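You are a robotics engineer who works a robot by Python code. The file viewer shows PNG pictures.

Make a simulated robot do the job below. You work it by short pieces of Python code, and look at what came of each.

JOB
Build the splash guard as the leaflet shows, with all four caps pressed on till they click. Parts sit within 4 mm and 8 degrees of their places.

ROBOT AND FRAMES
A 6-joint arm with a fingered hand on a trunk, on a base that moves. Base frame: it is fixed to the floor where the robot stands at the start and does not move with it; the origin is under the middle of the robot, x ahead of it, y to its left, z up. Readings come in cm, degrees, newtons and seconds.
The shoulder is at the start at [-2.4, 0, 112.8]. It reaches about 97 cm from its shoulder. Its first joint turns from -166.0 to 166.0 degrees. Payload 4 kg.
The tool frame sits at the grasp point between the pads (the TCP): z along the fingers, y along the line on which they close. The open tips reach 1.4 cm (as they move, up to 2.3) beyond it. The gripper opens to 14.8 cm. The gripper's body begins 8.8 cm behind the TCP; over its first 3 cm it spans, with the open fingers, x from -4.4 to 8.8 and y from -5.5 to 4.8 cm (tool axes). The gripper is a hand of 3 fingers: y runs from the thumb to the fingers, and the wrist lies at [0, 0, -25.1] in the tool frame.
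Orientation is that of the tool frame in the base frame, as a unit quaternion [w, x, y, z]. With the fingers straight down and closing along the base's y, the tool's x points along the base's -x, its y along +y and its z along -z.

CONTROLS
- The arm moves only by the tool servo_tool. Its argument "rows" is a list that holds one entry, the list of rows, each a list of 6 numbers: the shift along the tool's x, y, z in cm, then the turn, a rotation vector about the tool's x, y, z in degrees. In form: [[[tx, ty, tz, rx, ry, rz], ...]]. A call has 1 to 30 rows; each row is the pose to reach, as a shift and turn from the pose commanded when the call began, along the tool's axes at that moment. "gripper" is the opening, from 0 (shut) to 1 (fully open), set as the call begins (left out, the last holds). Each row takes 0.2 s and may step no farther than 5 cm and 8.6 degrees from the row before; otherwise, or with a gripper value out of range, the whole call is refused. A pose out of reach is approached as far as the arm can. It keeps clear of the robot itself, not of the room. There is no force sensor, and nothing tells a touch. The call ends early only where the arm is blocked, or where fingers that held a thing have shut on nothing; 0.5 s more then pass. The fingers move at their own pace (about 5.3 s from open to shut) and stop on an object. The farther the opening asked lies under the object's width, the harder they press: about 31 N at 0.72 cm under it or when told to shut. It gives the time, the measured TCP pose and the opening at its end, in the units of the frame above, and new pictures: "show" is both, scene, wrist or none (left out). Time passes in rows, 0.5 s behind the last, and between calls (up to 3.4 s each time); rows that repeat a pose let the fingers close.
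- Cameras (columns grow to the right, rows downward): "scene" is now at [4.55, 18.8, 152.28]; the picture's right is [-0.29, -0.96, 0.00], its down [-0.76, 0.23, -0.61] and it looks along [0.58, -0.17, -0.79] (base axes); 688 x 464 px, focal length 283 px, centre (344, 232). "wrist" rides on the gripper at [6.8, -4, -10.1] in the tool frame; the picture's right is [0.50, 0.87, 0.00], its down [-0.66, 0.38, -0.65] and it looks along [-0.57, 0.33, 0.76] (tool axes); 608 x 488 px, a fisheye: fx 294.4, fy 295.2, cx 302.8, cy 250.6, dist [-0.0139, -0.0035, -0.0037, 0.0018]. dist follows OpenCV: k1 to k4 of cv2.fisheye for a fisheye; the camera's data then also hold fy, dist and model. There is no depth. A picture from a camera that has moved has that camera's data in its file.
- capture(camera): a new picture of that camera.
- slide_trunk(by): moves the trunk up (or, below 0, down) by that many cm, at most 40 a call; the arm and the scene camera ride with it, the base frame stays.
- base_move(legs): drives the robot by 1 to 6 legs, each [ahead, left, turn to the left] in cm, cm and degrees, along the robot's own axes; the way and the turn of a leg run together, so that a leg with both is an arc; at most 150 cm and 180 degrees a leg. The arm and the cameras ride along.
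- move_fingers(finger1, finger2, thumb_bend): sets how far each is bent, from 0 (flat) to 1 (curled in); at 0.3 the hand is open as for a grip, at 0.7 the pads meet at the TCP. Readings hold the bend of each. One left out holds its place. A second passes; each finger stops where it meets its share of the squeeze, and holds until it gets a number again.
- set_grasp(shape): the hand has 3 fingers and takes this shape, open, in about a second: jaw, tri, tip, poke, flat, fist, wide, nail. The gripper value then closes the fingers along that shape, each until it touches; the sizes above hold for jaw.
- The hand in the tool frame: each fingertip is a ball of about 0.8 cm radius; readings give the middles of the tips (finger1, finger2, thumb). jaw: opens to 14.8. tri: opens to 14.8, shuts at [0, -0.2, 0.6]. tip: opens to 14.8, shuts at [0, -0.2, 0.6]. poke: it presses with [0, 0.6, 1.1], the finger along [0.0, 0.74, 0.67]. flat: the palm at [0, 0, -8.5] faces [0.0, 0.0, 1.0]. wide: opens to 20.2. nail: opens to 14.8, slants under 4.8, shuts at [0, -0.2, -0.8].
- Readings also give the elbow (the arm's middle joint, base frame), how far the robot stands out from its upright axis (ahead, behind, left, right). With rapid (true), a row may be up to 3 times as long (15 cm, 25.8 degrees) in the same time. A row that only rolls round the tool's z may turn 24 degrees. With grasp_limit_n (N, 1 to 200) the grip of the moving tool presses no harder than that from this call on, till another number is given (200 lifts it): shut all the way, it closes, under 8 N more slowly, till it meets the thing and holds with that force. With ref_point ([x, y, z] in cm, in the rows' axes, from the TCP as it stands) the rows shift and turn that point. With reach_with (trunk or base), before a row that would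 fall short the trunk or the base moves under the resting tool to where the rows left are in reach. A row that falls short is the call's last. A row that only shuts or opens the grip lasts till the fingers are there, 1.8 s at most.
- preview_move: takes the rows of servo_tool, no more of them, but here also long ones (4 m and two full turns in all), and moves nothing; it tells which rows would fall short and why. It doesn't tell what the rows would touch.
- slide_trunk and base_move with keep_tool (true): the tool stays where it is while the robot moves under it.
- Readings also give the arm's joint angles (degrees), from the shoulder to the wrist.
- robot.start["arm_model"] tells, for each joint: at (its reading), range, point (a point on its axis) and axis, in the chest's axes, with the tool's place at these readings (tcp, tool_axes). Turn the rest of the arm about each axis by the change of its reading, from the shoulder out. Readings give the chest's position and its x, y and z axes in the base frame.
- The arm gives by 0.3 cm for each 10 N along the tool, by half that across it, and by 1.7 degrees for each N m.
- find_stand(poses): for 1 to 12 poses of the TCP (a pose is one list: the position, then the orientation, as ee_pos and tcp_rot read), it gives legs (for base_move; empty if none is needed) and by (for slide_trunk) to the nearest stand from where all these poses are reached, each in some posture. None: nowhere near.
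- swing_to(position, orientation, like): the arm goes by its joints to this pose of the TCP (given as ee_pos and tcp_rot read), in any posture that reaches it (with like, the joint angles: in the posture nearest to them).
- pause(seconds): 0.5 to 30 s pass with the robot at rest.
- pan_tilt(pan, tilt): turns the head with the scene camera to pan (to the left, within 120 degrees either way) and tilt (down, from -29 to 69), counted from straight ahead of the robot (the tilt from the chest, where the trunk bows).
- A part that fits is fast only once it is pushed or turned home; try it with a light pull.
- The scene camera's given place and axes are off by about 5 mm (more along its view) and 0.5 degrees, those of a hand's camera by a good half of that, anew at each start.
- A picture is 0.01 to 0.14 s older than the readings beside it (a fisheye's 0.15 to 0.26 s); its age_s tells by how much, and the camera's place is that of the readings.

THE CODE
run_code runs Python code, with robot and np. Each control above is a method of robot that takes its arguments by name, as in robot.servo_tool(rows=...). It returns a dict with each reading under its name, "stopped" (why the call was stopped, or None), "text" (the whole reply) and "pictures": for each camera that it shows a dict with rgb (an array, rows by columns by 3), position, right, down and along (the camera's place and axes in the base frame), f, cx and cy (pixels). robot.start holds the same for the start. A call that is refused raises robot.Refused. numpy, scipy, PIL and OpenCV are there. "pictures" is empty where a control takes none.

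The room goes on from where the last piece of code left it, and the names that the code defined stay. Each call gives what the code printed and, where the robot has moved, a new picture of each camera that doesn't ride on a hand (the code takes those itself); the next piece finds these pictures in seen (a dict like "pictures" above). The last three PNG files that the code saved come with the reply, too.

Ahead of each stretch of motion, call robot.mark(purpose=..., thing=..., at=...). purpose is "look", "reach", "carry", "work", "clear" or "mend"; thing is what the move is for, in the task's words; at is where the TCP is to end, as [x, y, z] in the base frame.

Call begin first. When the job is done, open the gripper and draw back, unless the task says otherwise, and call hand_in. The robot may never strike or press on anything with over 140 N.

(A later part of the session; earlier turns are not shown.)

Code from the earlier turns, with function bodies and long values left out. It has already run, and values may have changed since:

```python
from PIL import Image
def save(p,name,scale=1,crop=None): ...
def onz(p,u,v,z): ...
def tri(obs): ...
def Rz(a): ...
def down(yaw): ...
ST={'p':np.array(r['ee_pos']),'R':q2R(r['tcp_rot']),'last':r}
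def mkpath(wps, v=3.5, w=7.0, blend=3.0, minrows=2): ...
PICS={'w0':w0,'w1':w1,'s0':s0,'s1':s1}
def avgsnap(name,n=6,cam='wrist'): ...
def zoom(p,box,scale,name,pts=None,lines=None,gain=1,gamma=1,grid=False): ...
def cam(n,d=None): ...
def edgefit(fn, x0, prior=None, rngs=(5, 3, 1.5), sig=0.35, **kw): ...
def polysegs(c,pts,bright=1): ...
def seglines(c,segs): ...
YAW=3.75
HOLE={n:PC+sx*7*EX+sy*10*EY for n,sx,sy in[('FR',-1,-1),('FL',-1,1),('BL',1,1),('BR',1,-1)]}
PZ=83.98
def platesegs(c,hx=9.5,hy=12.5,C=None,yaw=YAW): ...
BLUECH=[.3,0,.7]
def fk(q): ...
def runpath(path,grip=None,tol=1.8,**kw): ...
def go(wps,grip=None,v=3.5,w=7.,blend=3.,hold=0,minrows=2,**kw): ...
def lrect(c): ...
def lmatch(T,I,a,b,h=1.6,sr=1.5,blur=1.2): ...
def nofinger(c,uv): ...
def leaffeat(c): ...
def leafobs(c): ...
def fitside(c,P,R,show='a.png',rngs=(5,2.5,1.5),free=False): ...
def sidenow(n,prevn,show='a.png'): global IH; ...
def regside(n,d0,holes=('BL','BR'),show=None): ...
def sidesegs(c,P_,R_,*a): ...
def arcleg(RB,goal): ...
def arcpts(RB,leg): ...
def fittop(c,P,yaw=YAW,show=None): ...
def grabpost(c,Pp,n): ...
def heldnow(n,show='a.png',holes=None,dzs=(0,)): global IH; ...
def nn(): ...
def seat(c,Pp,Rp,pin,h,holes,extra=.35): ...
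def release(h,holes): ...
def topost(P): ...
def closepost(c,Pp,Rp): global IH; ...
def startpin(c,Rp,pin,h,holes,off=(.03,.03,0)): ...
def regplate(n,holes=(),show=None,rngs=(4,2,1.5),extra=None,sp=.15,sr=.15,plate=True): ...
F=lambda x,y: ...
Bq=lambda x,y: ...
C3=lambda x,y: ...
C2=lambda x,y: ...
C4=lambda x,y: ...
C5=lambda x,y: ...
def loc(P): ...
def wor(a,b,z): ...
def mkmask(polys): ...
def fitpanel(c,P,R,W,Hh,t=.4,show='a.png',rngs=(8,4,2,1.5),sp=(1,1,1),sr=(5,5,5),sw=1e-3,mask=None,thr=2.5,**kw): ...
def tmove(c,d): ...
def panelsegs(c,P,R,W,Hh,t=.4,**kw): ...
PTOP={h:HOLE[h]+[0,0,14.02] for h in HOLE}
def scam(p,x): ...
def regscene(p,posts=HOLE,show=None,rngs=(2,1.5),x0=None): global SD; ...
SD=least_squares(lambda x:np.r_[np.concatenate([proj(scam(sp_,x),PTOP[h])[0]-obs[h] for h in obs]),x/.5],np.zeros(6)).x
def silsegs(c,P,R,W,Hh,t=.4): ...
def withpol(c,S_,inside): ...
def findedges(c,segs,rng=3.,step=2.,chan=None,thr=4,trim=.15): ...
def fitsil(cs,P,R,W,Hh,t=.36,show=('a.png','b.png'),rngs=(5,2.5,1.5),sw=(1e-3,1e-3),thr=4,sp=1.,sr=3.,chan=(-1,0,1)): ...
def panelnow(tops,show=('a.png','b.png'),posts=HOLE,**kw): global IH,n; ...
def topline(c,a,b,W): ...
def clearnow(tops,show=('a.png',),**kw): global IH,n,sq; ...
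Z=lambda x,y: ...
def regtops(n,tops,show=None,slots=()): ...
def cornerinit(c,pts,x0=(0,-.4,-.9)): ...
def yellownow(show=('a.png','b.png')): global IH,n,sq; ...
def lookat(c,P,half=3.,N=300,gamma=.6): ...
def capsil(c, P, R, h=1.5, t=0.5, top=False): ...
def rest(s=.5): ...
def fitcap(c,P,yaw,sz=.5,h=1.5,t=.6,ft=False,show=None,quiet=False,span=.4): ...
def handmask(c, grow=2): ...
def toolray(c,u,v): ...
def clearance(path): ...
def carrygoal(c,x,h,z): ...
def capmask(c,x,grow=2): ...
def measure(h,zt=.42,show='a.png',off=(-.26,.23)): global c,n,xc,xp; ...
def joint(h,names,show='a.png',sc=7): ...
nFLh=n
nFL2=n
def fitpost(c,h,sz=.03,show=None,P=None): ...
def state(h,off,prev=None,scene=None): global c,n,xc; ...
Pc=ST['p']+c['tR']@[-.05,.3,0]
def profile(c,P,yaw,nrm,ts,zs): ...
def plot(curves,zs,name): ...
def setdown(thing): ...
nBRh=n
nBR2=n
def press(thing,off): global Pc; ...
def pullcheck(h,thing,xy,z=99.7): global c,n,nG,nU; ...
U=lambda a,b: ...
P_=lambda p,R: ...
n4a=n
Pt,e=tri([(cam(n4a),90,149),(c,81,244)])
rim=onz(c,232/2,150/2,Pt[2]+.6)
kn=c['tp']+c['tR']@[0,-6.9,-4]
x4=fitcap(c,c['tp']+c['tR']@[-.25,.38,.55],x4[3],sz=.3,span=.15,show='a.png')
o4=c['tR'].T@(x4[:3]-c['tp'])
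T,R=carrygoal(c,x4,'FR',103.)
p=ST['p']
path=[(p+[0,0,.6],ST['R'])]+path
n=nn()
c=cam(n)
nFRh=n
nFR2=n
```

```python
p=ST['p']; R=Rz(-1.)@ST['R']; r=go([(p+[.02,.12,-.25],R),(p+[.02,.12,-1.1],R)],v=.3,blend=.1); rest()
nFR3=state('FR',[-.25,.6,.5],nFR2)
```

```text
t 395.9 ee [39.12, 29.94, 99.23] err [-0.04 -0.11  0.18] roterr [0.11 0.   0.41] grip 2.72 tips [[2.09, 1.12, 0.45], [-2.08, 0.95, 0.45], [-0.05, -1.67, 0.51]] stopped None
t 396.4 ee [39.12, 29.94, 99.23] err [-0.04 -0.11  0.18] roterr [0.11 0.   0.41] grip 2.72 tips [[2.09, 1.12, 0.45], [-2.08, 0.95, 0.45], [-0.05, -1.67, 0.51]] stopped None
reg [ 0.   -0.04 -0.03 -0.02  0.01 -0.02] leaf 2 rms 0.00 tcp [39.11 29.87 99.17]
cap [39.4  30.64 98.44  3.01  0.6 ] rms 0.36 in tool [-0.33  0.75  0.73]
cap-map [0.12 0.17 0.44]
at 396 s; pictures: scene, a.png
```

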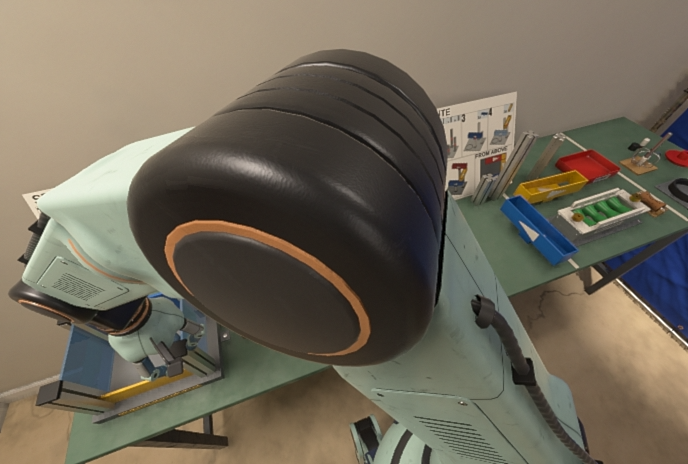

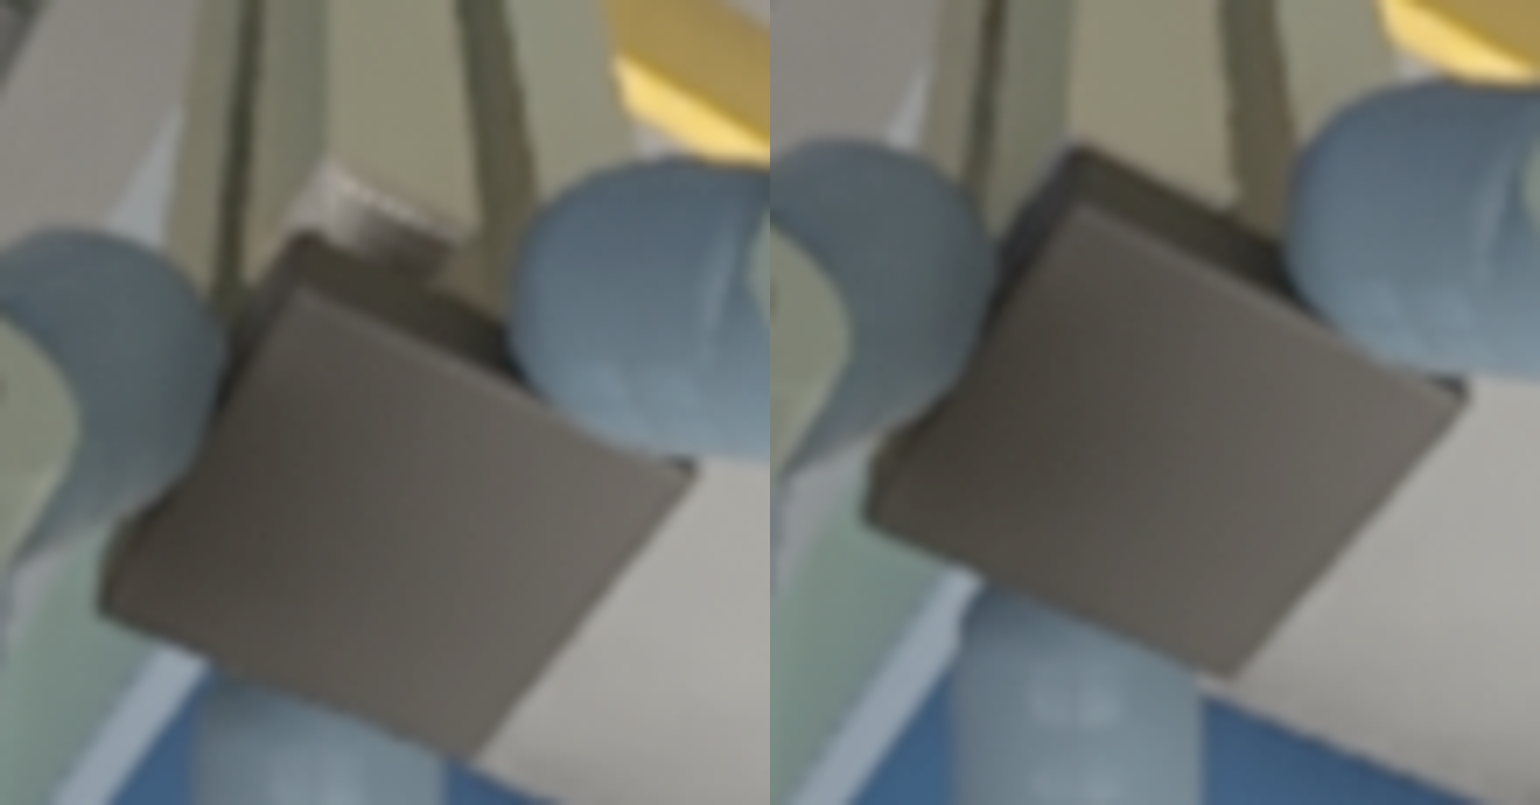

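```python
r=press('fourth cap',(-.02,.38))
assert r['ee_pos'][2]<100.85
pullcheck('FR','fourth cap',Pc[:2]+[0,-.05],z=99.65)
```

```text
t 397.6 ee [39.03, 29.99, 99.08] err [-0.13 -0.06  0.03] roterr [0.  0.  0.3] grip 4.42 tips [[2.65, 1.57, 0.57], [-2.57, 1.5, 0.6], [-0.02, -2.87, 0.52]] stopped None
t 398.7 ee [39.34, 30.27, 101.43] err [ 0.18 -0.16  0.03] roterr [0.  0.  0.3] grip 4.42 tips [[2.63, 1.44, 0.6], [-2.57, 1.5, 0.6], [-0.02, -2.87, 0.52]] stopped None
t 400.6 ee [39.32, 30.28, 101.43] err [ 0.16 -0.15  0.03] roterr [0.  0.  0.3] grip 0.0 tips [[0.76, 0.34, 0.62], [-0.54, 0.34, 0.61], [0.03, -0.78, 0.6]] stopped None
t 402.2 ee [39.25, 30.4, 100.58] err [ 0.09 -0.03  1.68] roterr [ 0.58 -0.33  0.07] grip 0.0 tips [[0.49, 0.34, 0.44], [-0.57, 0.28, 0.46], [-0.01, -0.49, 0.4]] stopped None
t 403.5 ee [39.27, 30.39, 101.29] err [ 0.11 -0.04 -0.01] roterr [0.11 0.   0.3 ] grip 0.01 tips [[0.49, 0.34, 0.44], [-0.57, 0.28, 0.46], [-0.01, -0.49, 0.4]] stopped None
t 404.5 ee [39.27, 30.37, 101.3] err [ 0.11 -0.06  0.  ] roterr [0.11 0.   0.18] grip 5.22 tips [[2.95, 1.81, 0.68], [-3.03, 1.84, 0.65], [0.01, -3.35, 0.56]] stopped None
t 405.6 ee [39.16, 30.3, 99.58] err [ 0.   -0.08 -0.07] roterr [0.11 0.   0.18] grip 5.03 tips [[2.87, 1.74, 0.64], [-2.83, 1.73, 0.59], [0.02, -3.29, 0.64]] stopped None
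t 407.2 ee [39.16, 30.29, 99.57] err [ 0.   -0.09 -0.08] roterr [0.11 0.   0.18] grip 2.84 tips [[2.24, 1.19, 0.63], [-1.93, 1.15, 0.62], [0.01, -1.96, 0.46]] stopped None
t 407.7 ee [39.16, 30.3, 99.58] err [ 0.   -0.08 -0.07] roterr [0.11 0.   0.18] grip 2.82 tips [[2.24, 1.19, 0.63], [-1.93, 1.15, 0.62], [0.01, -1.96, 0.46]] stopped None
t 409.1 ee [39.31, 30.24, 100.55] err [ 0.15 -0.14  0.05] roterr [0.11 0.   0.3 ] grip 2.81 tips [[2.24, 1.19, 0.63], [-1.93, 1.15, 0.62], [0.01, -1.96, 0.46]] stopped None
t 409.6 ee [39.31, 30.24, 100.56] err [ 0.15 -0.14  0.06] roterr [0.11 0.   0.18] grip 2.81 tips [[2.24, 1.19, 0.63], [-2.01, 1.28, 0.59], [0.05, -1.91, 0.46]] stopped None
cap [39.28 30.61 98.8   2.85  0.6 ] rms 0.31 in tool [-0.1   0.28  0.74]
cap [39.42 30.61 99.76  3.67  0.6 ] rms 0.31 in tool [-0.12  0.3   0.77]
at 410 s; pictures: scene, a.png, b.png
```

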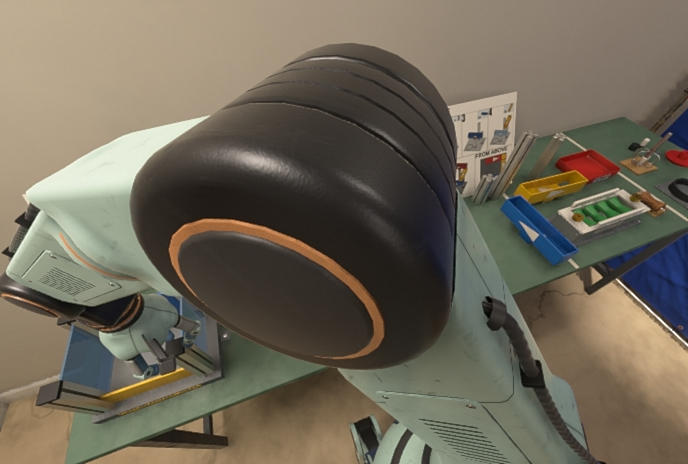

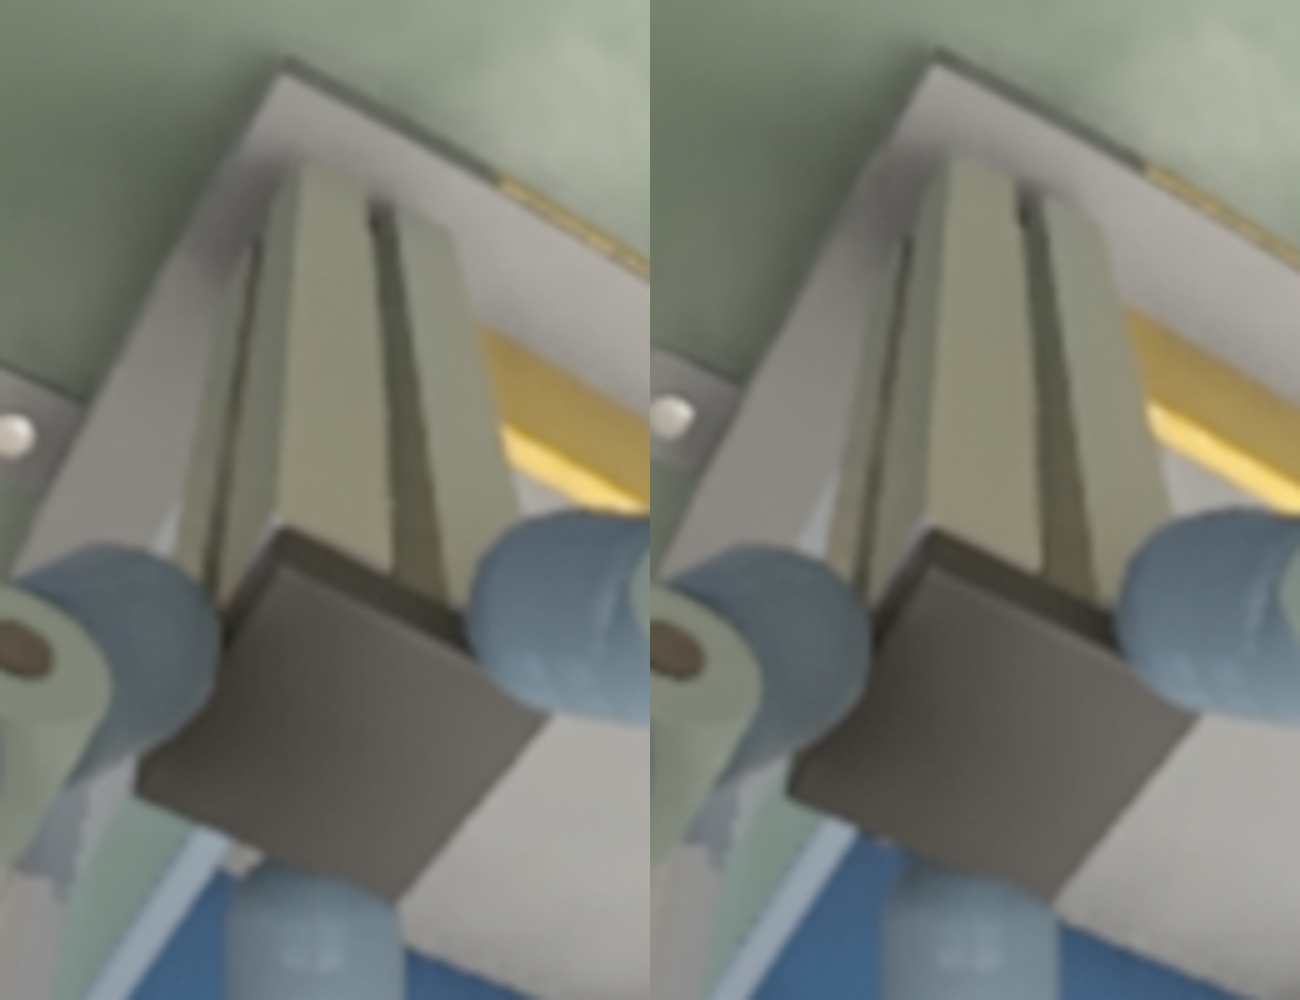

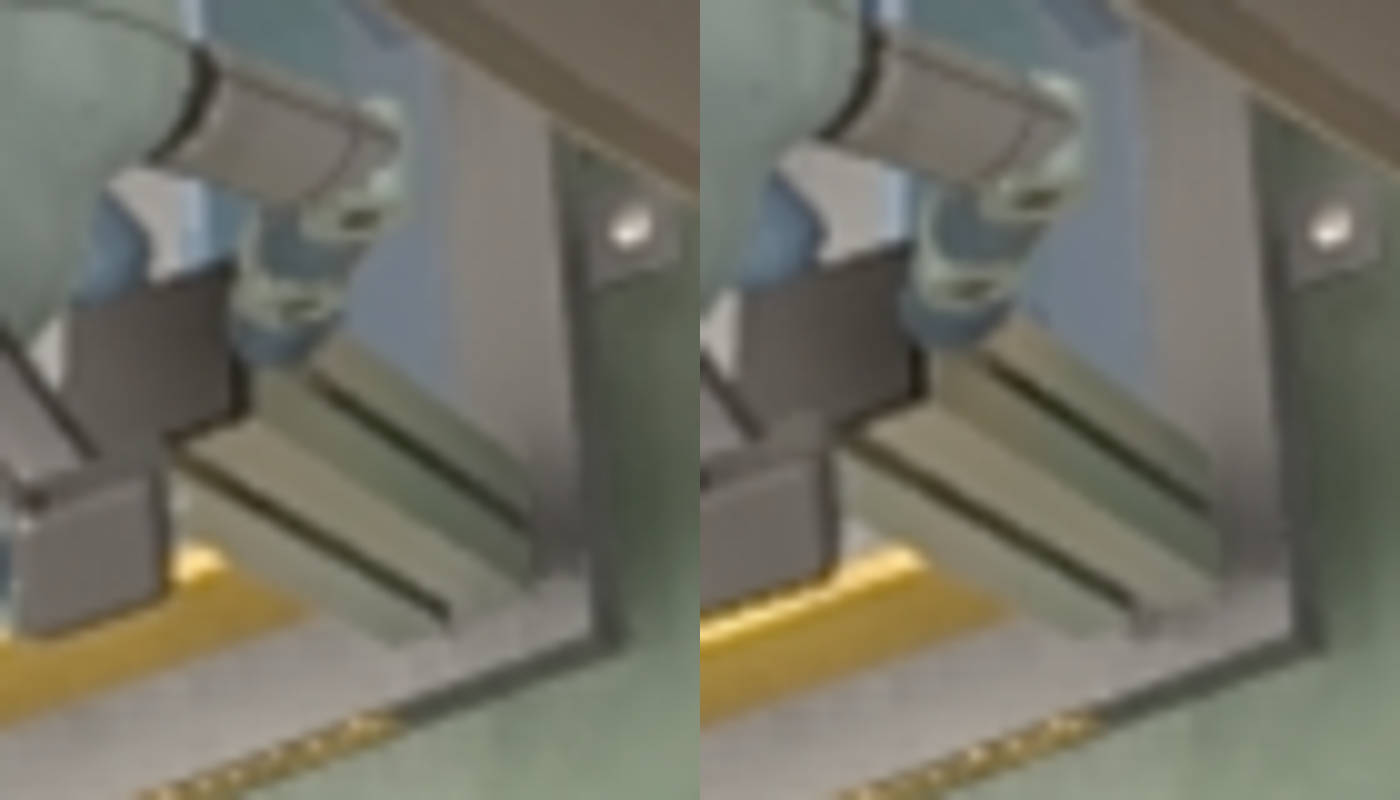

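```python
r=go([(ST['p']+[0,0,-1.2],None)],v=.4)
assert r['ee_pos'][2]<99.8
robot.mark(purpose="clear",thing="splash guard",at=[37.,10.,108.])
r=go([(ST['p'],None)],grip=4.9/14.8,minrows=1,grasp_limit_n=200)
p=ST['p']; r=go([((p[0],p[1],105),None),((37,10,108),down(15))],grip=1.,v=2.5,blend=3); rest(1.5)
n=nn(); avgsnap(n,10); c=cam(n); save(c,'a.png',2); nEnd=n
avgsnap('s'+n,12,'scene'); zoom(PICS['s'+n],(15,215,265,440),5,'b.png'); print(ST['last']['text'])
```

```text
t 410.9 ee [39.35, 30.26, 99.66] err [ 0.19 -0.12  0.36] roterr [0.23 0.01 0.18] grip 2.92 tips [[2.08, 1.15, 0.53], [-1.96, 1.08, 0.54], [0.05, -1.91, 0.46]] stopped None
t 412.0 ee [39.19, 30.45, 99.38] err [0.03 0.07 0.08] roterr [0.11 0.   0.3 ] grip 4.71 tips [[2.91, 1.7, 0.55], [-2.75, 1.62, 0.58], [-0.07, -3.21, 0.65]] stopped None
t 414.8 ee [36.81, 9.81, 108.17] err [-0.19 -0.19  0.17] roterr [ 0.14 -0.21 -0.07] grip 14.72 tips [[7.15, 4.05, 0.6], [-7.07, 4.17, 0.67], [-0.02, -8.3, 0.51]] stopped None
t 416.3 ee [36.82, 9.83, 108.15] err [-0.18 -0.17  0.15] roterr [ 0.01 -0.11 -0.07] grip 14.72 tips [[7.15, 4.05, 0.6], [-7.07, 4.17, 0.67], [-0.02, -8.3, 0.51]] stopped None
time_s: 416.3
ee_pos: [36.82, 9.83, 108.15]
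tcp_rot: [0.001, -0.13, 0.992, 0.0]
grip_width: 14.72
shape: jaw
bend: [0.3, 0.3, 0.31]
fingertips: [[7.15, 4.05, 0.6], [-7.07, 4.17, 0.67], [-0.02, -8.3, 0.51]]
joint angles: [-42.5, -4.3, 0.0, 124.5, -6.3, 54.5, -58.7]
elbow: [15.04, -11.81, 150.1]
trunk travel left (down, up): [-27.8, 3.9]
robot x, y, heading: [12.33, -12.2, 0.4]
stands out: [31.7, 27.6, 35.1, 26.0]
chest position: [7.0, -12.35, 113.22]
chest axes: [[0.9916, 0.0045, -0.1293], [-0.0046, 1.0, 0.0], [0.1293, 0.0006, 0.9916]]
head pan, tilt: [-16.7, 52.6]
at 416 s; pictures: scene, a.png, b.png
```

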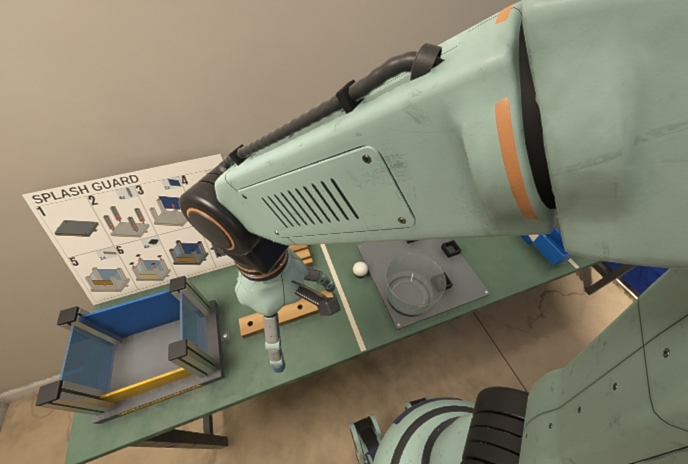

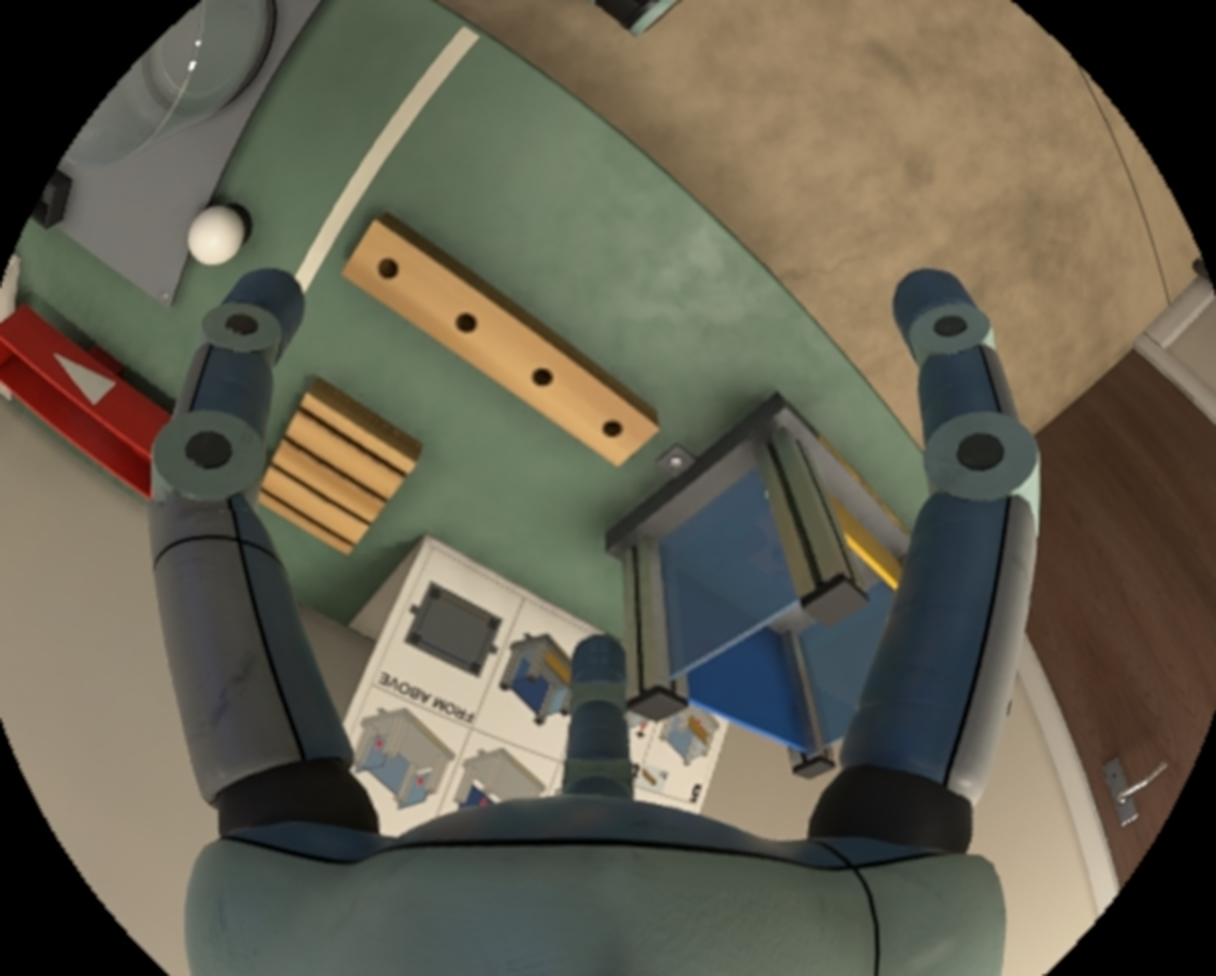

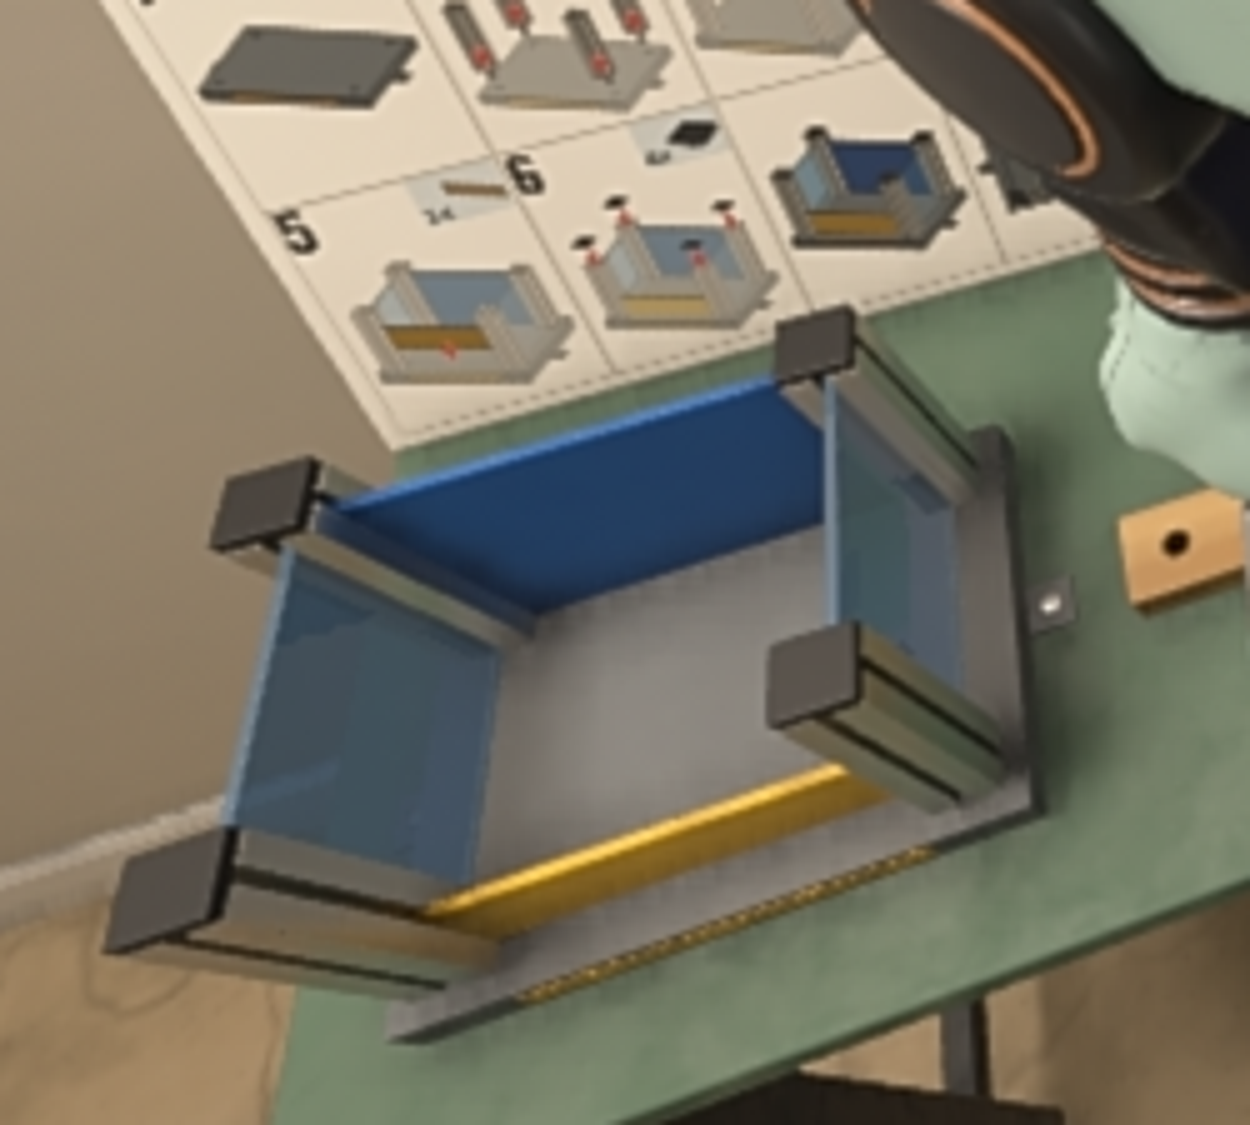

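```python
c=regplate(nEnd); c['mask']=handmask(c)
p=PICS['s'+nEnd]; hs=list(HOLE)
cF=regplate(nFRh); cF['mask']=handmask(cF)
def fn(x):
    q=scam(p,x[:6]); S=lambda cc,L:sum([capsil(cc,PTOP[h]+[0,0,.75]+x[6+4*hs.index(h):9+4*hs.index(h)],Rz(YAW+x[9+4*hs.index(h)]),1.47,.7) for h in L],[])
    return [(q,S(q,hs)),(q,platesegs(q),BLUECH),(c,S(c,['FR','BR','BL'])),(cF,S(cF,['FL','BR','BL']))]
x,sd,rms,E=edgefit(fn,np.r_[SD,np.zeros(16)],prior=lambda x:np.r_[(x[:6]-SD)/.4,x[6:]/np.tile([1,1,1,5],4)],rngs=(3,2,1.5))
for i,h in enumerate(hs): print(h,'xy off hole',(PTOP[h]-HOLE[h])[:2]+x[6+4*i:8+4*i],'dz %.2f yaw %.1f'%(x[8+4*i],x[9+4*i]))
q=scam(p,x[:6]); print(rms)
L=[(wor(7,-8.5,0),wor(7,8.5,0),13),(wor(-7,-8.5,0),wor(-7,8.5,0),5),(wor(-5.5,10,0),wor(5.5,10,0),13),(wor(-5.5,-10,0),wor(5.5,-10,0),13)]
S=[(np.r_[A[:2],PZ+z],np.r_[B[:2],PZ+z],0) for A,B,hh in L for z in (0,hh)]
for h in hs: S+=polysegs(q,[np.r_[HOLE[h][:2],PZ]+Rz(YAW)@[1.5*a,1.5*b,0] for a,b in[(1,1),(-1,1),(-1,-1),(1,-1)]])[1:3]
zoom(q,(25,265,235,435),6,'a.png',lines=seglines(q,fn(x)[0][1]+S))
Image.fromarray(np.vstack([np.hstack([lookat(c,PTOP[h]+[0,0,dz],half=3.5,N=450,gamma=.7) for h in('FR','BR','BL')]) for dz in(.3,-13.5)])).save('b.png')
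```

```text
reg [-0.   -0.1  -0.04 -0.07 -0.    0.  ] leaf 13 rms 0.21 tcp [ 36.86   9.76 108.08]
reg [-0.1  -0.07 -0.03 -0.08 -0.02 -0.04] leaf 5 rms 0.23 tcp [ 39.04  29.88 102.84]
FR xy off hole [-0.13 -0.16] dz 0.28 yaw -0.4
FL xy off hole [-0.06  0.13] dz 0.07 yaw 2.0
BL xy off hole [0.11 0.29] dz 0.01 yaw -1.8
BR xy off hole [ 0.08 -0.  ] dz 0.09 yaw -1.2
0.20204046270669448
at 416 s; pictures: a.png, b.png
```

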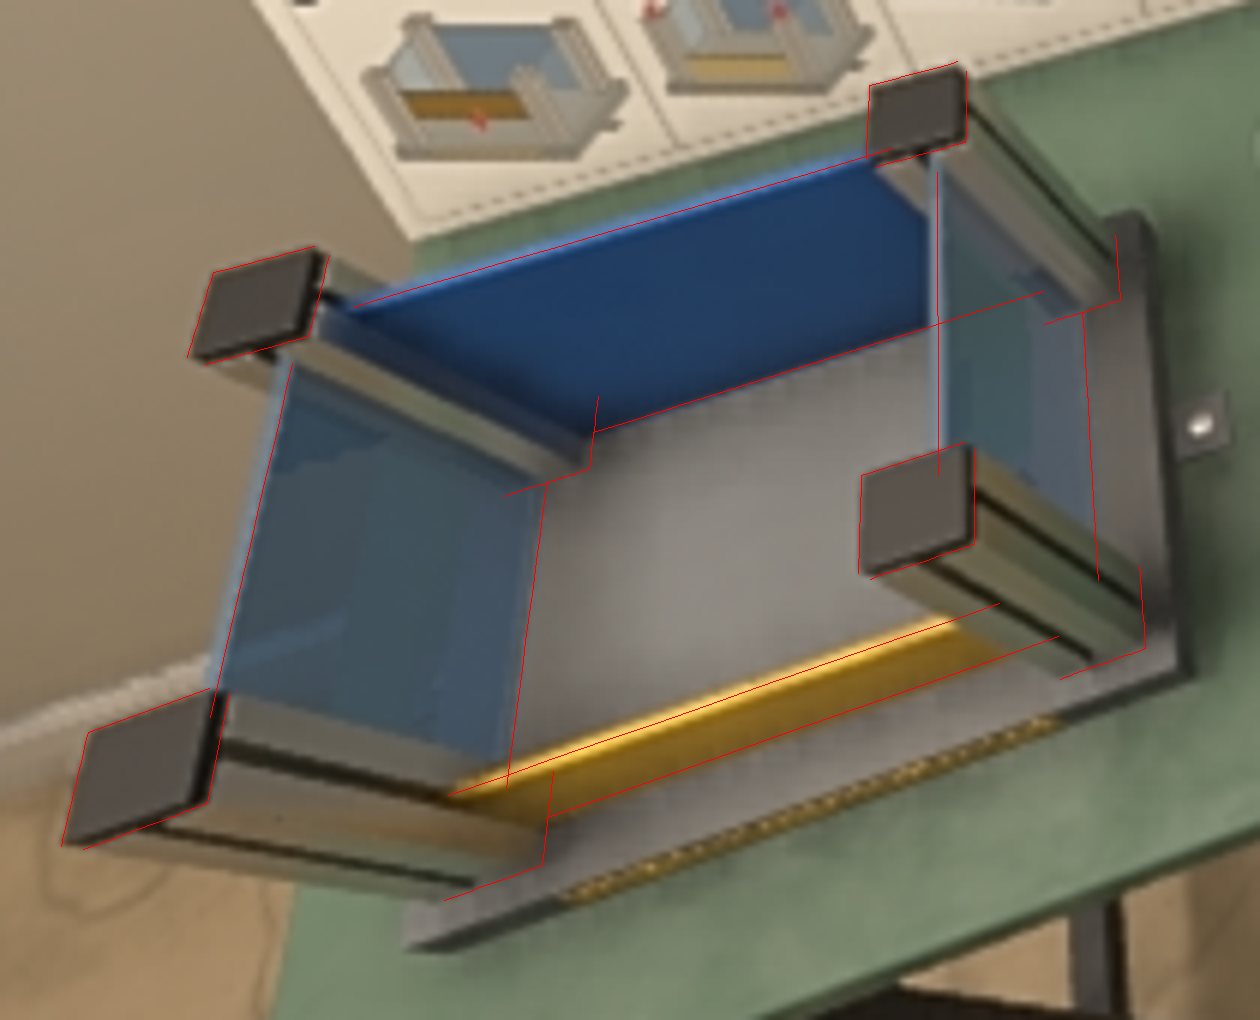

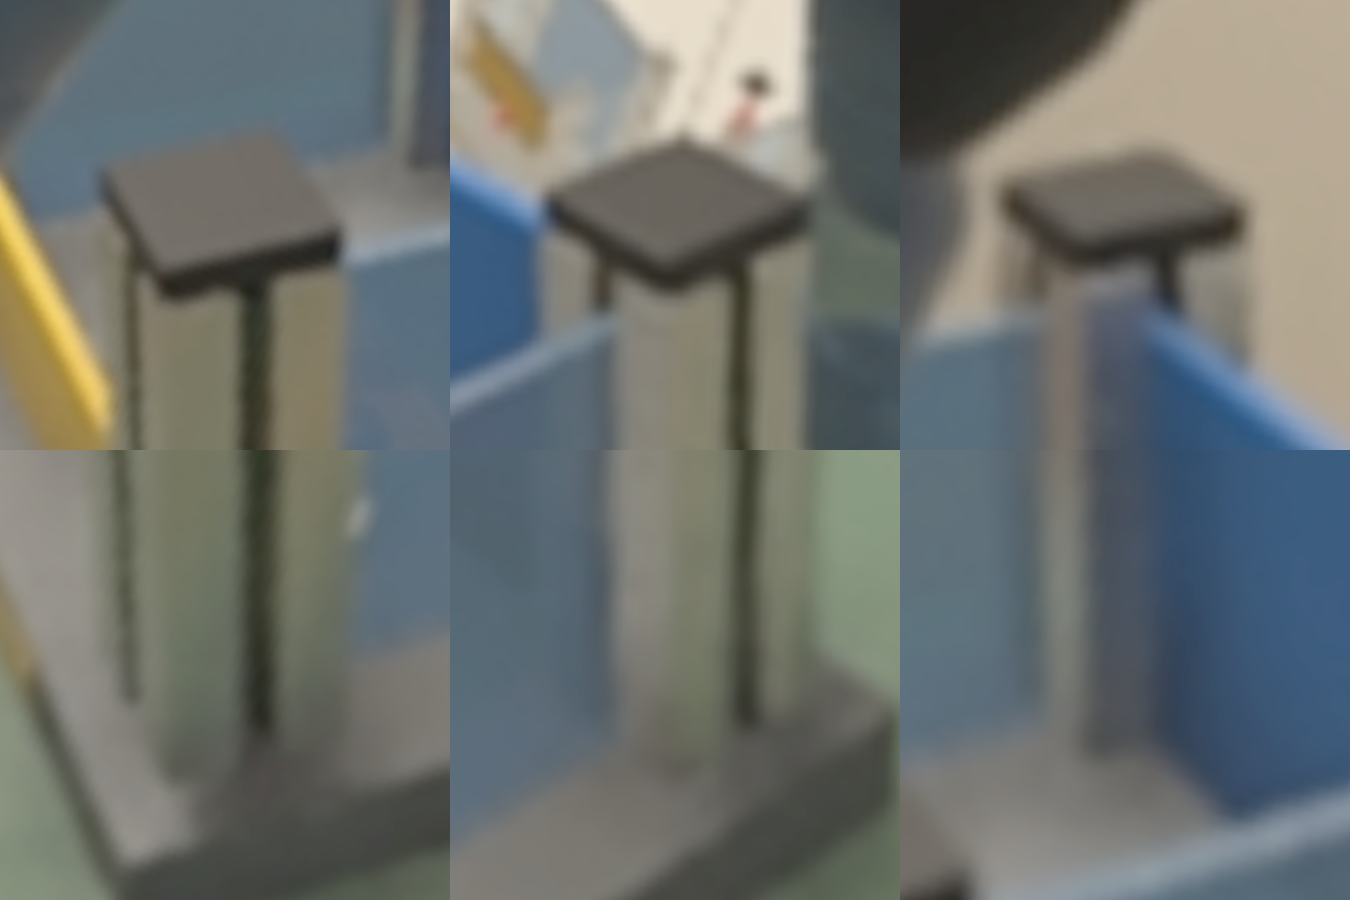

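```python
cs={m:regplate(m) for m in (nFLh,nFL2,nBRh,nBR2,nFRh,nFR2,nEnd)}
for m in cs: cs[m]['mask']=handmask(cs[m])
for h,L in [('BL',[nFLh,nFL2,nBRh,nBR2,nFRh,nEnd]),('BL',[nBRh,nBR2,nFRh,nEnd]),('BR',[nFRh,nFR2,nEnd]),('FL',[nBRh,nFRh,nFR2]),('FR',[nEnd])]:
    f=lambda x:[(cs[m],capsil(cs[m],np.r_[HOLE[h][:2],98.8]+x[:3],Rz(YAW+x[3]),1.47,.7)) for m in L]
    x_,sd,rms,E=edgefit(f,np.zeros(4),prior=lambda x:x/[1,1,.01 if len(L)<4 else .2,5],rngs=(3,2,1.5)); print(h,x_,rms)
A=np.array(zoom(PICS['s'+n4a],(195,355,240,390),16,None,gamma=.7)); B=np.array(zoom(PICS['s'+nEnd],(195,355,240,390),16,None,gamma=.7))
Image.fromarray(np.hstack([A,B])).save('a.png')
print(np.array(PICS['s'+n4a]['position'])-PICS['s'+nEnd]['position'])
d=np.abs(PICS['s'+n4a]['rgb'].astype(float)-PICS['s'+nEnd]['rgb']); Image.fromarray(np.clip(d*5,0,255).astype('u1')).crop((15,255,265,440)).resize((1250,925),Image.BICUBIC).save('b.png')
```

```text
reg [-0.1  -0.01 -0.05 -0.02 -0.05  0.11] leaf 15 rms 0.27 tcp [ 37.91  50.01 102.75]
reg [ 0.14  0.01  0.01 -0.01  0.02 -0.04] leaf 15 rms 0.27 tcp [ 37.85  50.21 100.2 ]
reg [ 0.17 -0.08  0.02  0.06  0.1   0.09] leaf 7 rms 0.24 tcp [ 52.94  30.82 102.65]
reg [ 0.16 -0.15 -0.01  0.01  0.08  0.05] leaf 8 rms 0.20 tcp [ 53.13  30.86 100.17]
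reg [-0.1  -0.07 -0.03 -0.08 -0.02 -0.04] leaf 5 rms 0.23 tcp [ 39.04  29.88 102.84]
reg [-0.02 -0.07 -0.04 -0.07 -0.05 -0.06] leaf 3 rms 0.25 tcp [ 39.13  29.83 100.13]
reg [-0.   -0.1  -0.04 -0.07 -0.    0.  ] leaf 13 rms 0.21 tcp [ 36.86   9.76 108.08]
BL [ 0.    0.09  0.07 -0.34] 0.256750765391118
BL [ 0.03  0.15  0.04 -0.41] 0.19801326807890873
BR [ 0.13  0.03  0.   -1.62] 0.22858122275863701
FL [-0.1   0.15 -0.    1.29] 0.276570949981431
FR [-0.04  0.13  0.    0.33] 0.22683054282336437
[0. 0. 0.]
at 416 s; pictures: a.png, b.png
```

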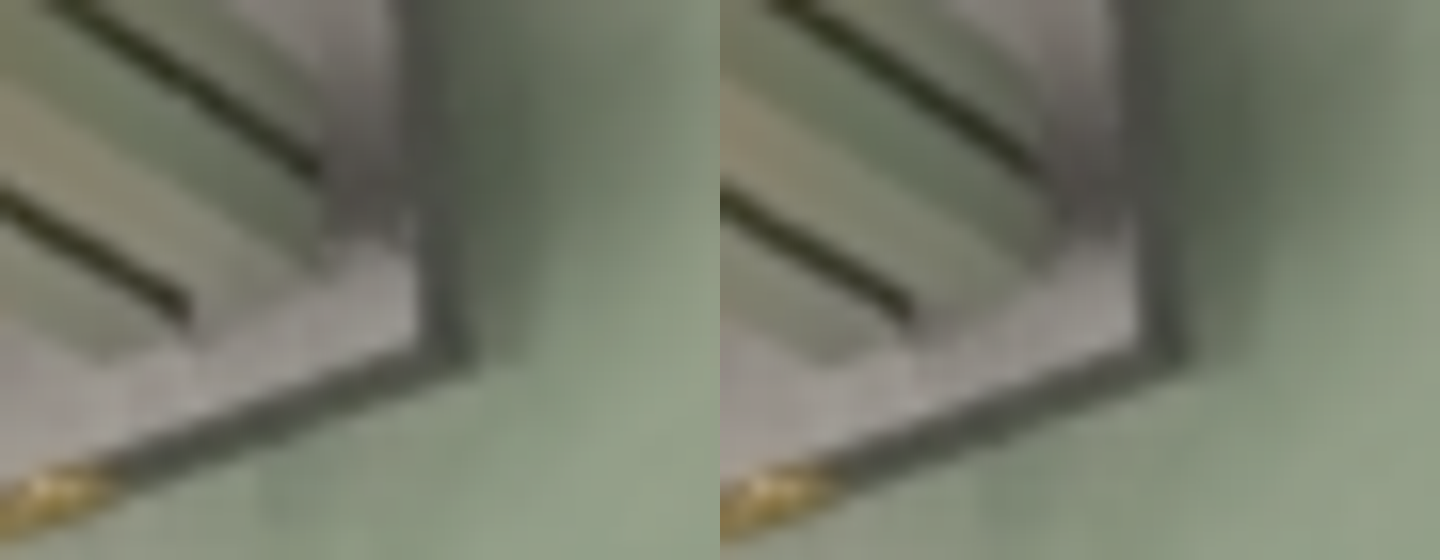

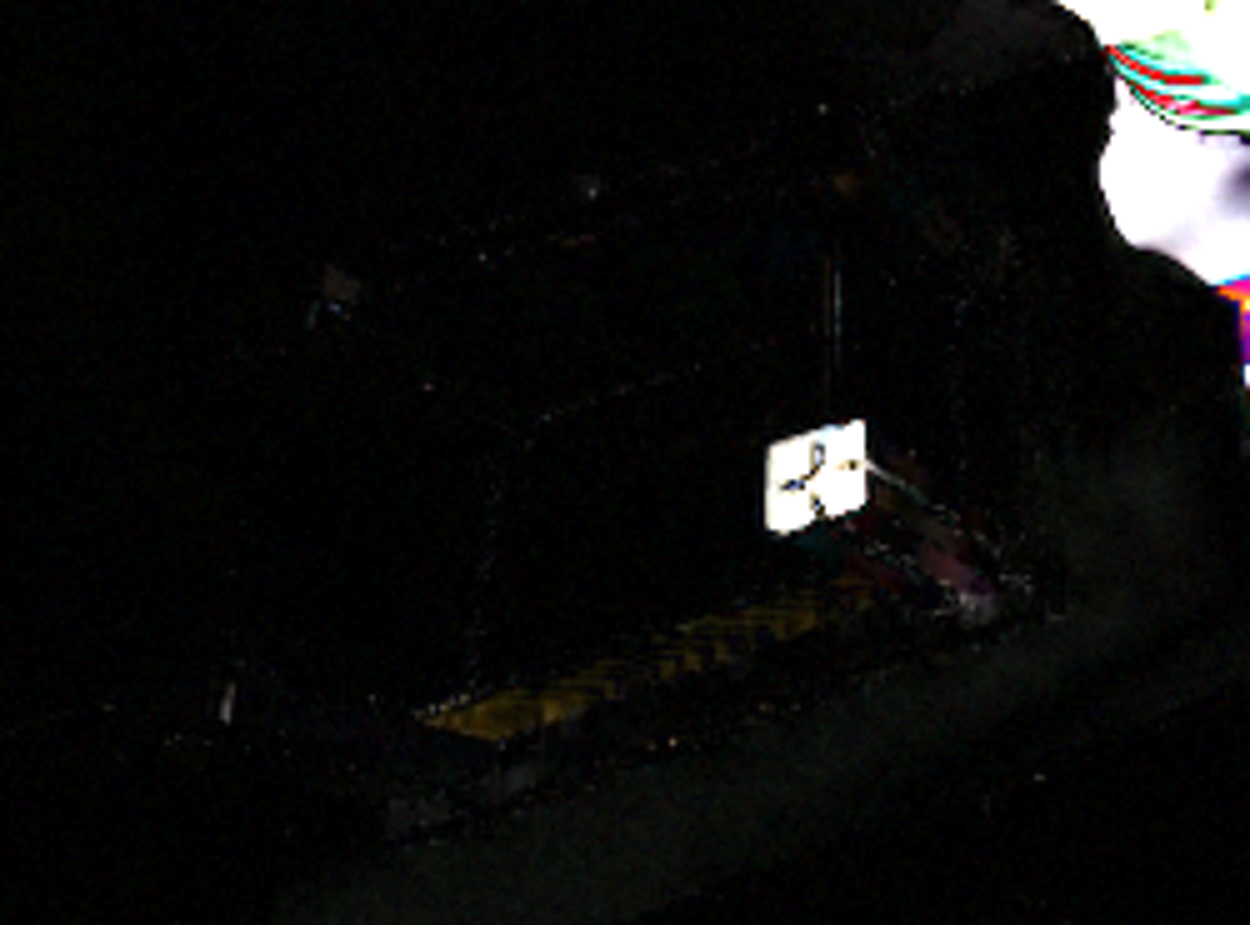

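Request:
hand_in()

```text
Handed in.
```

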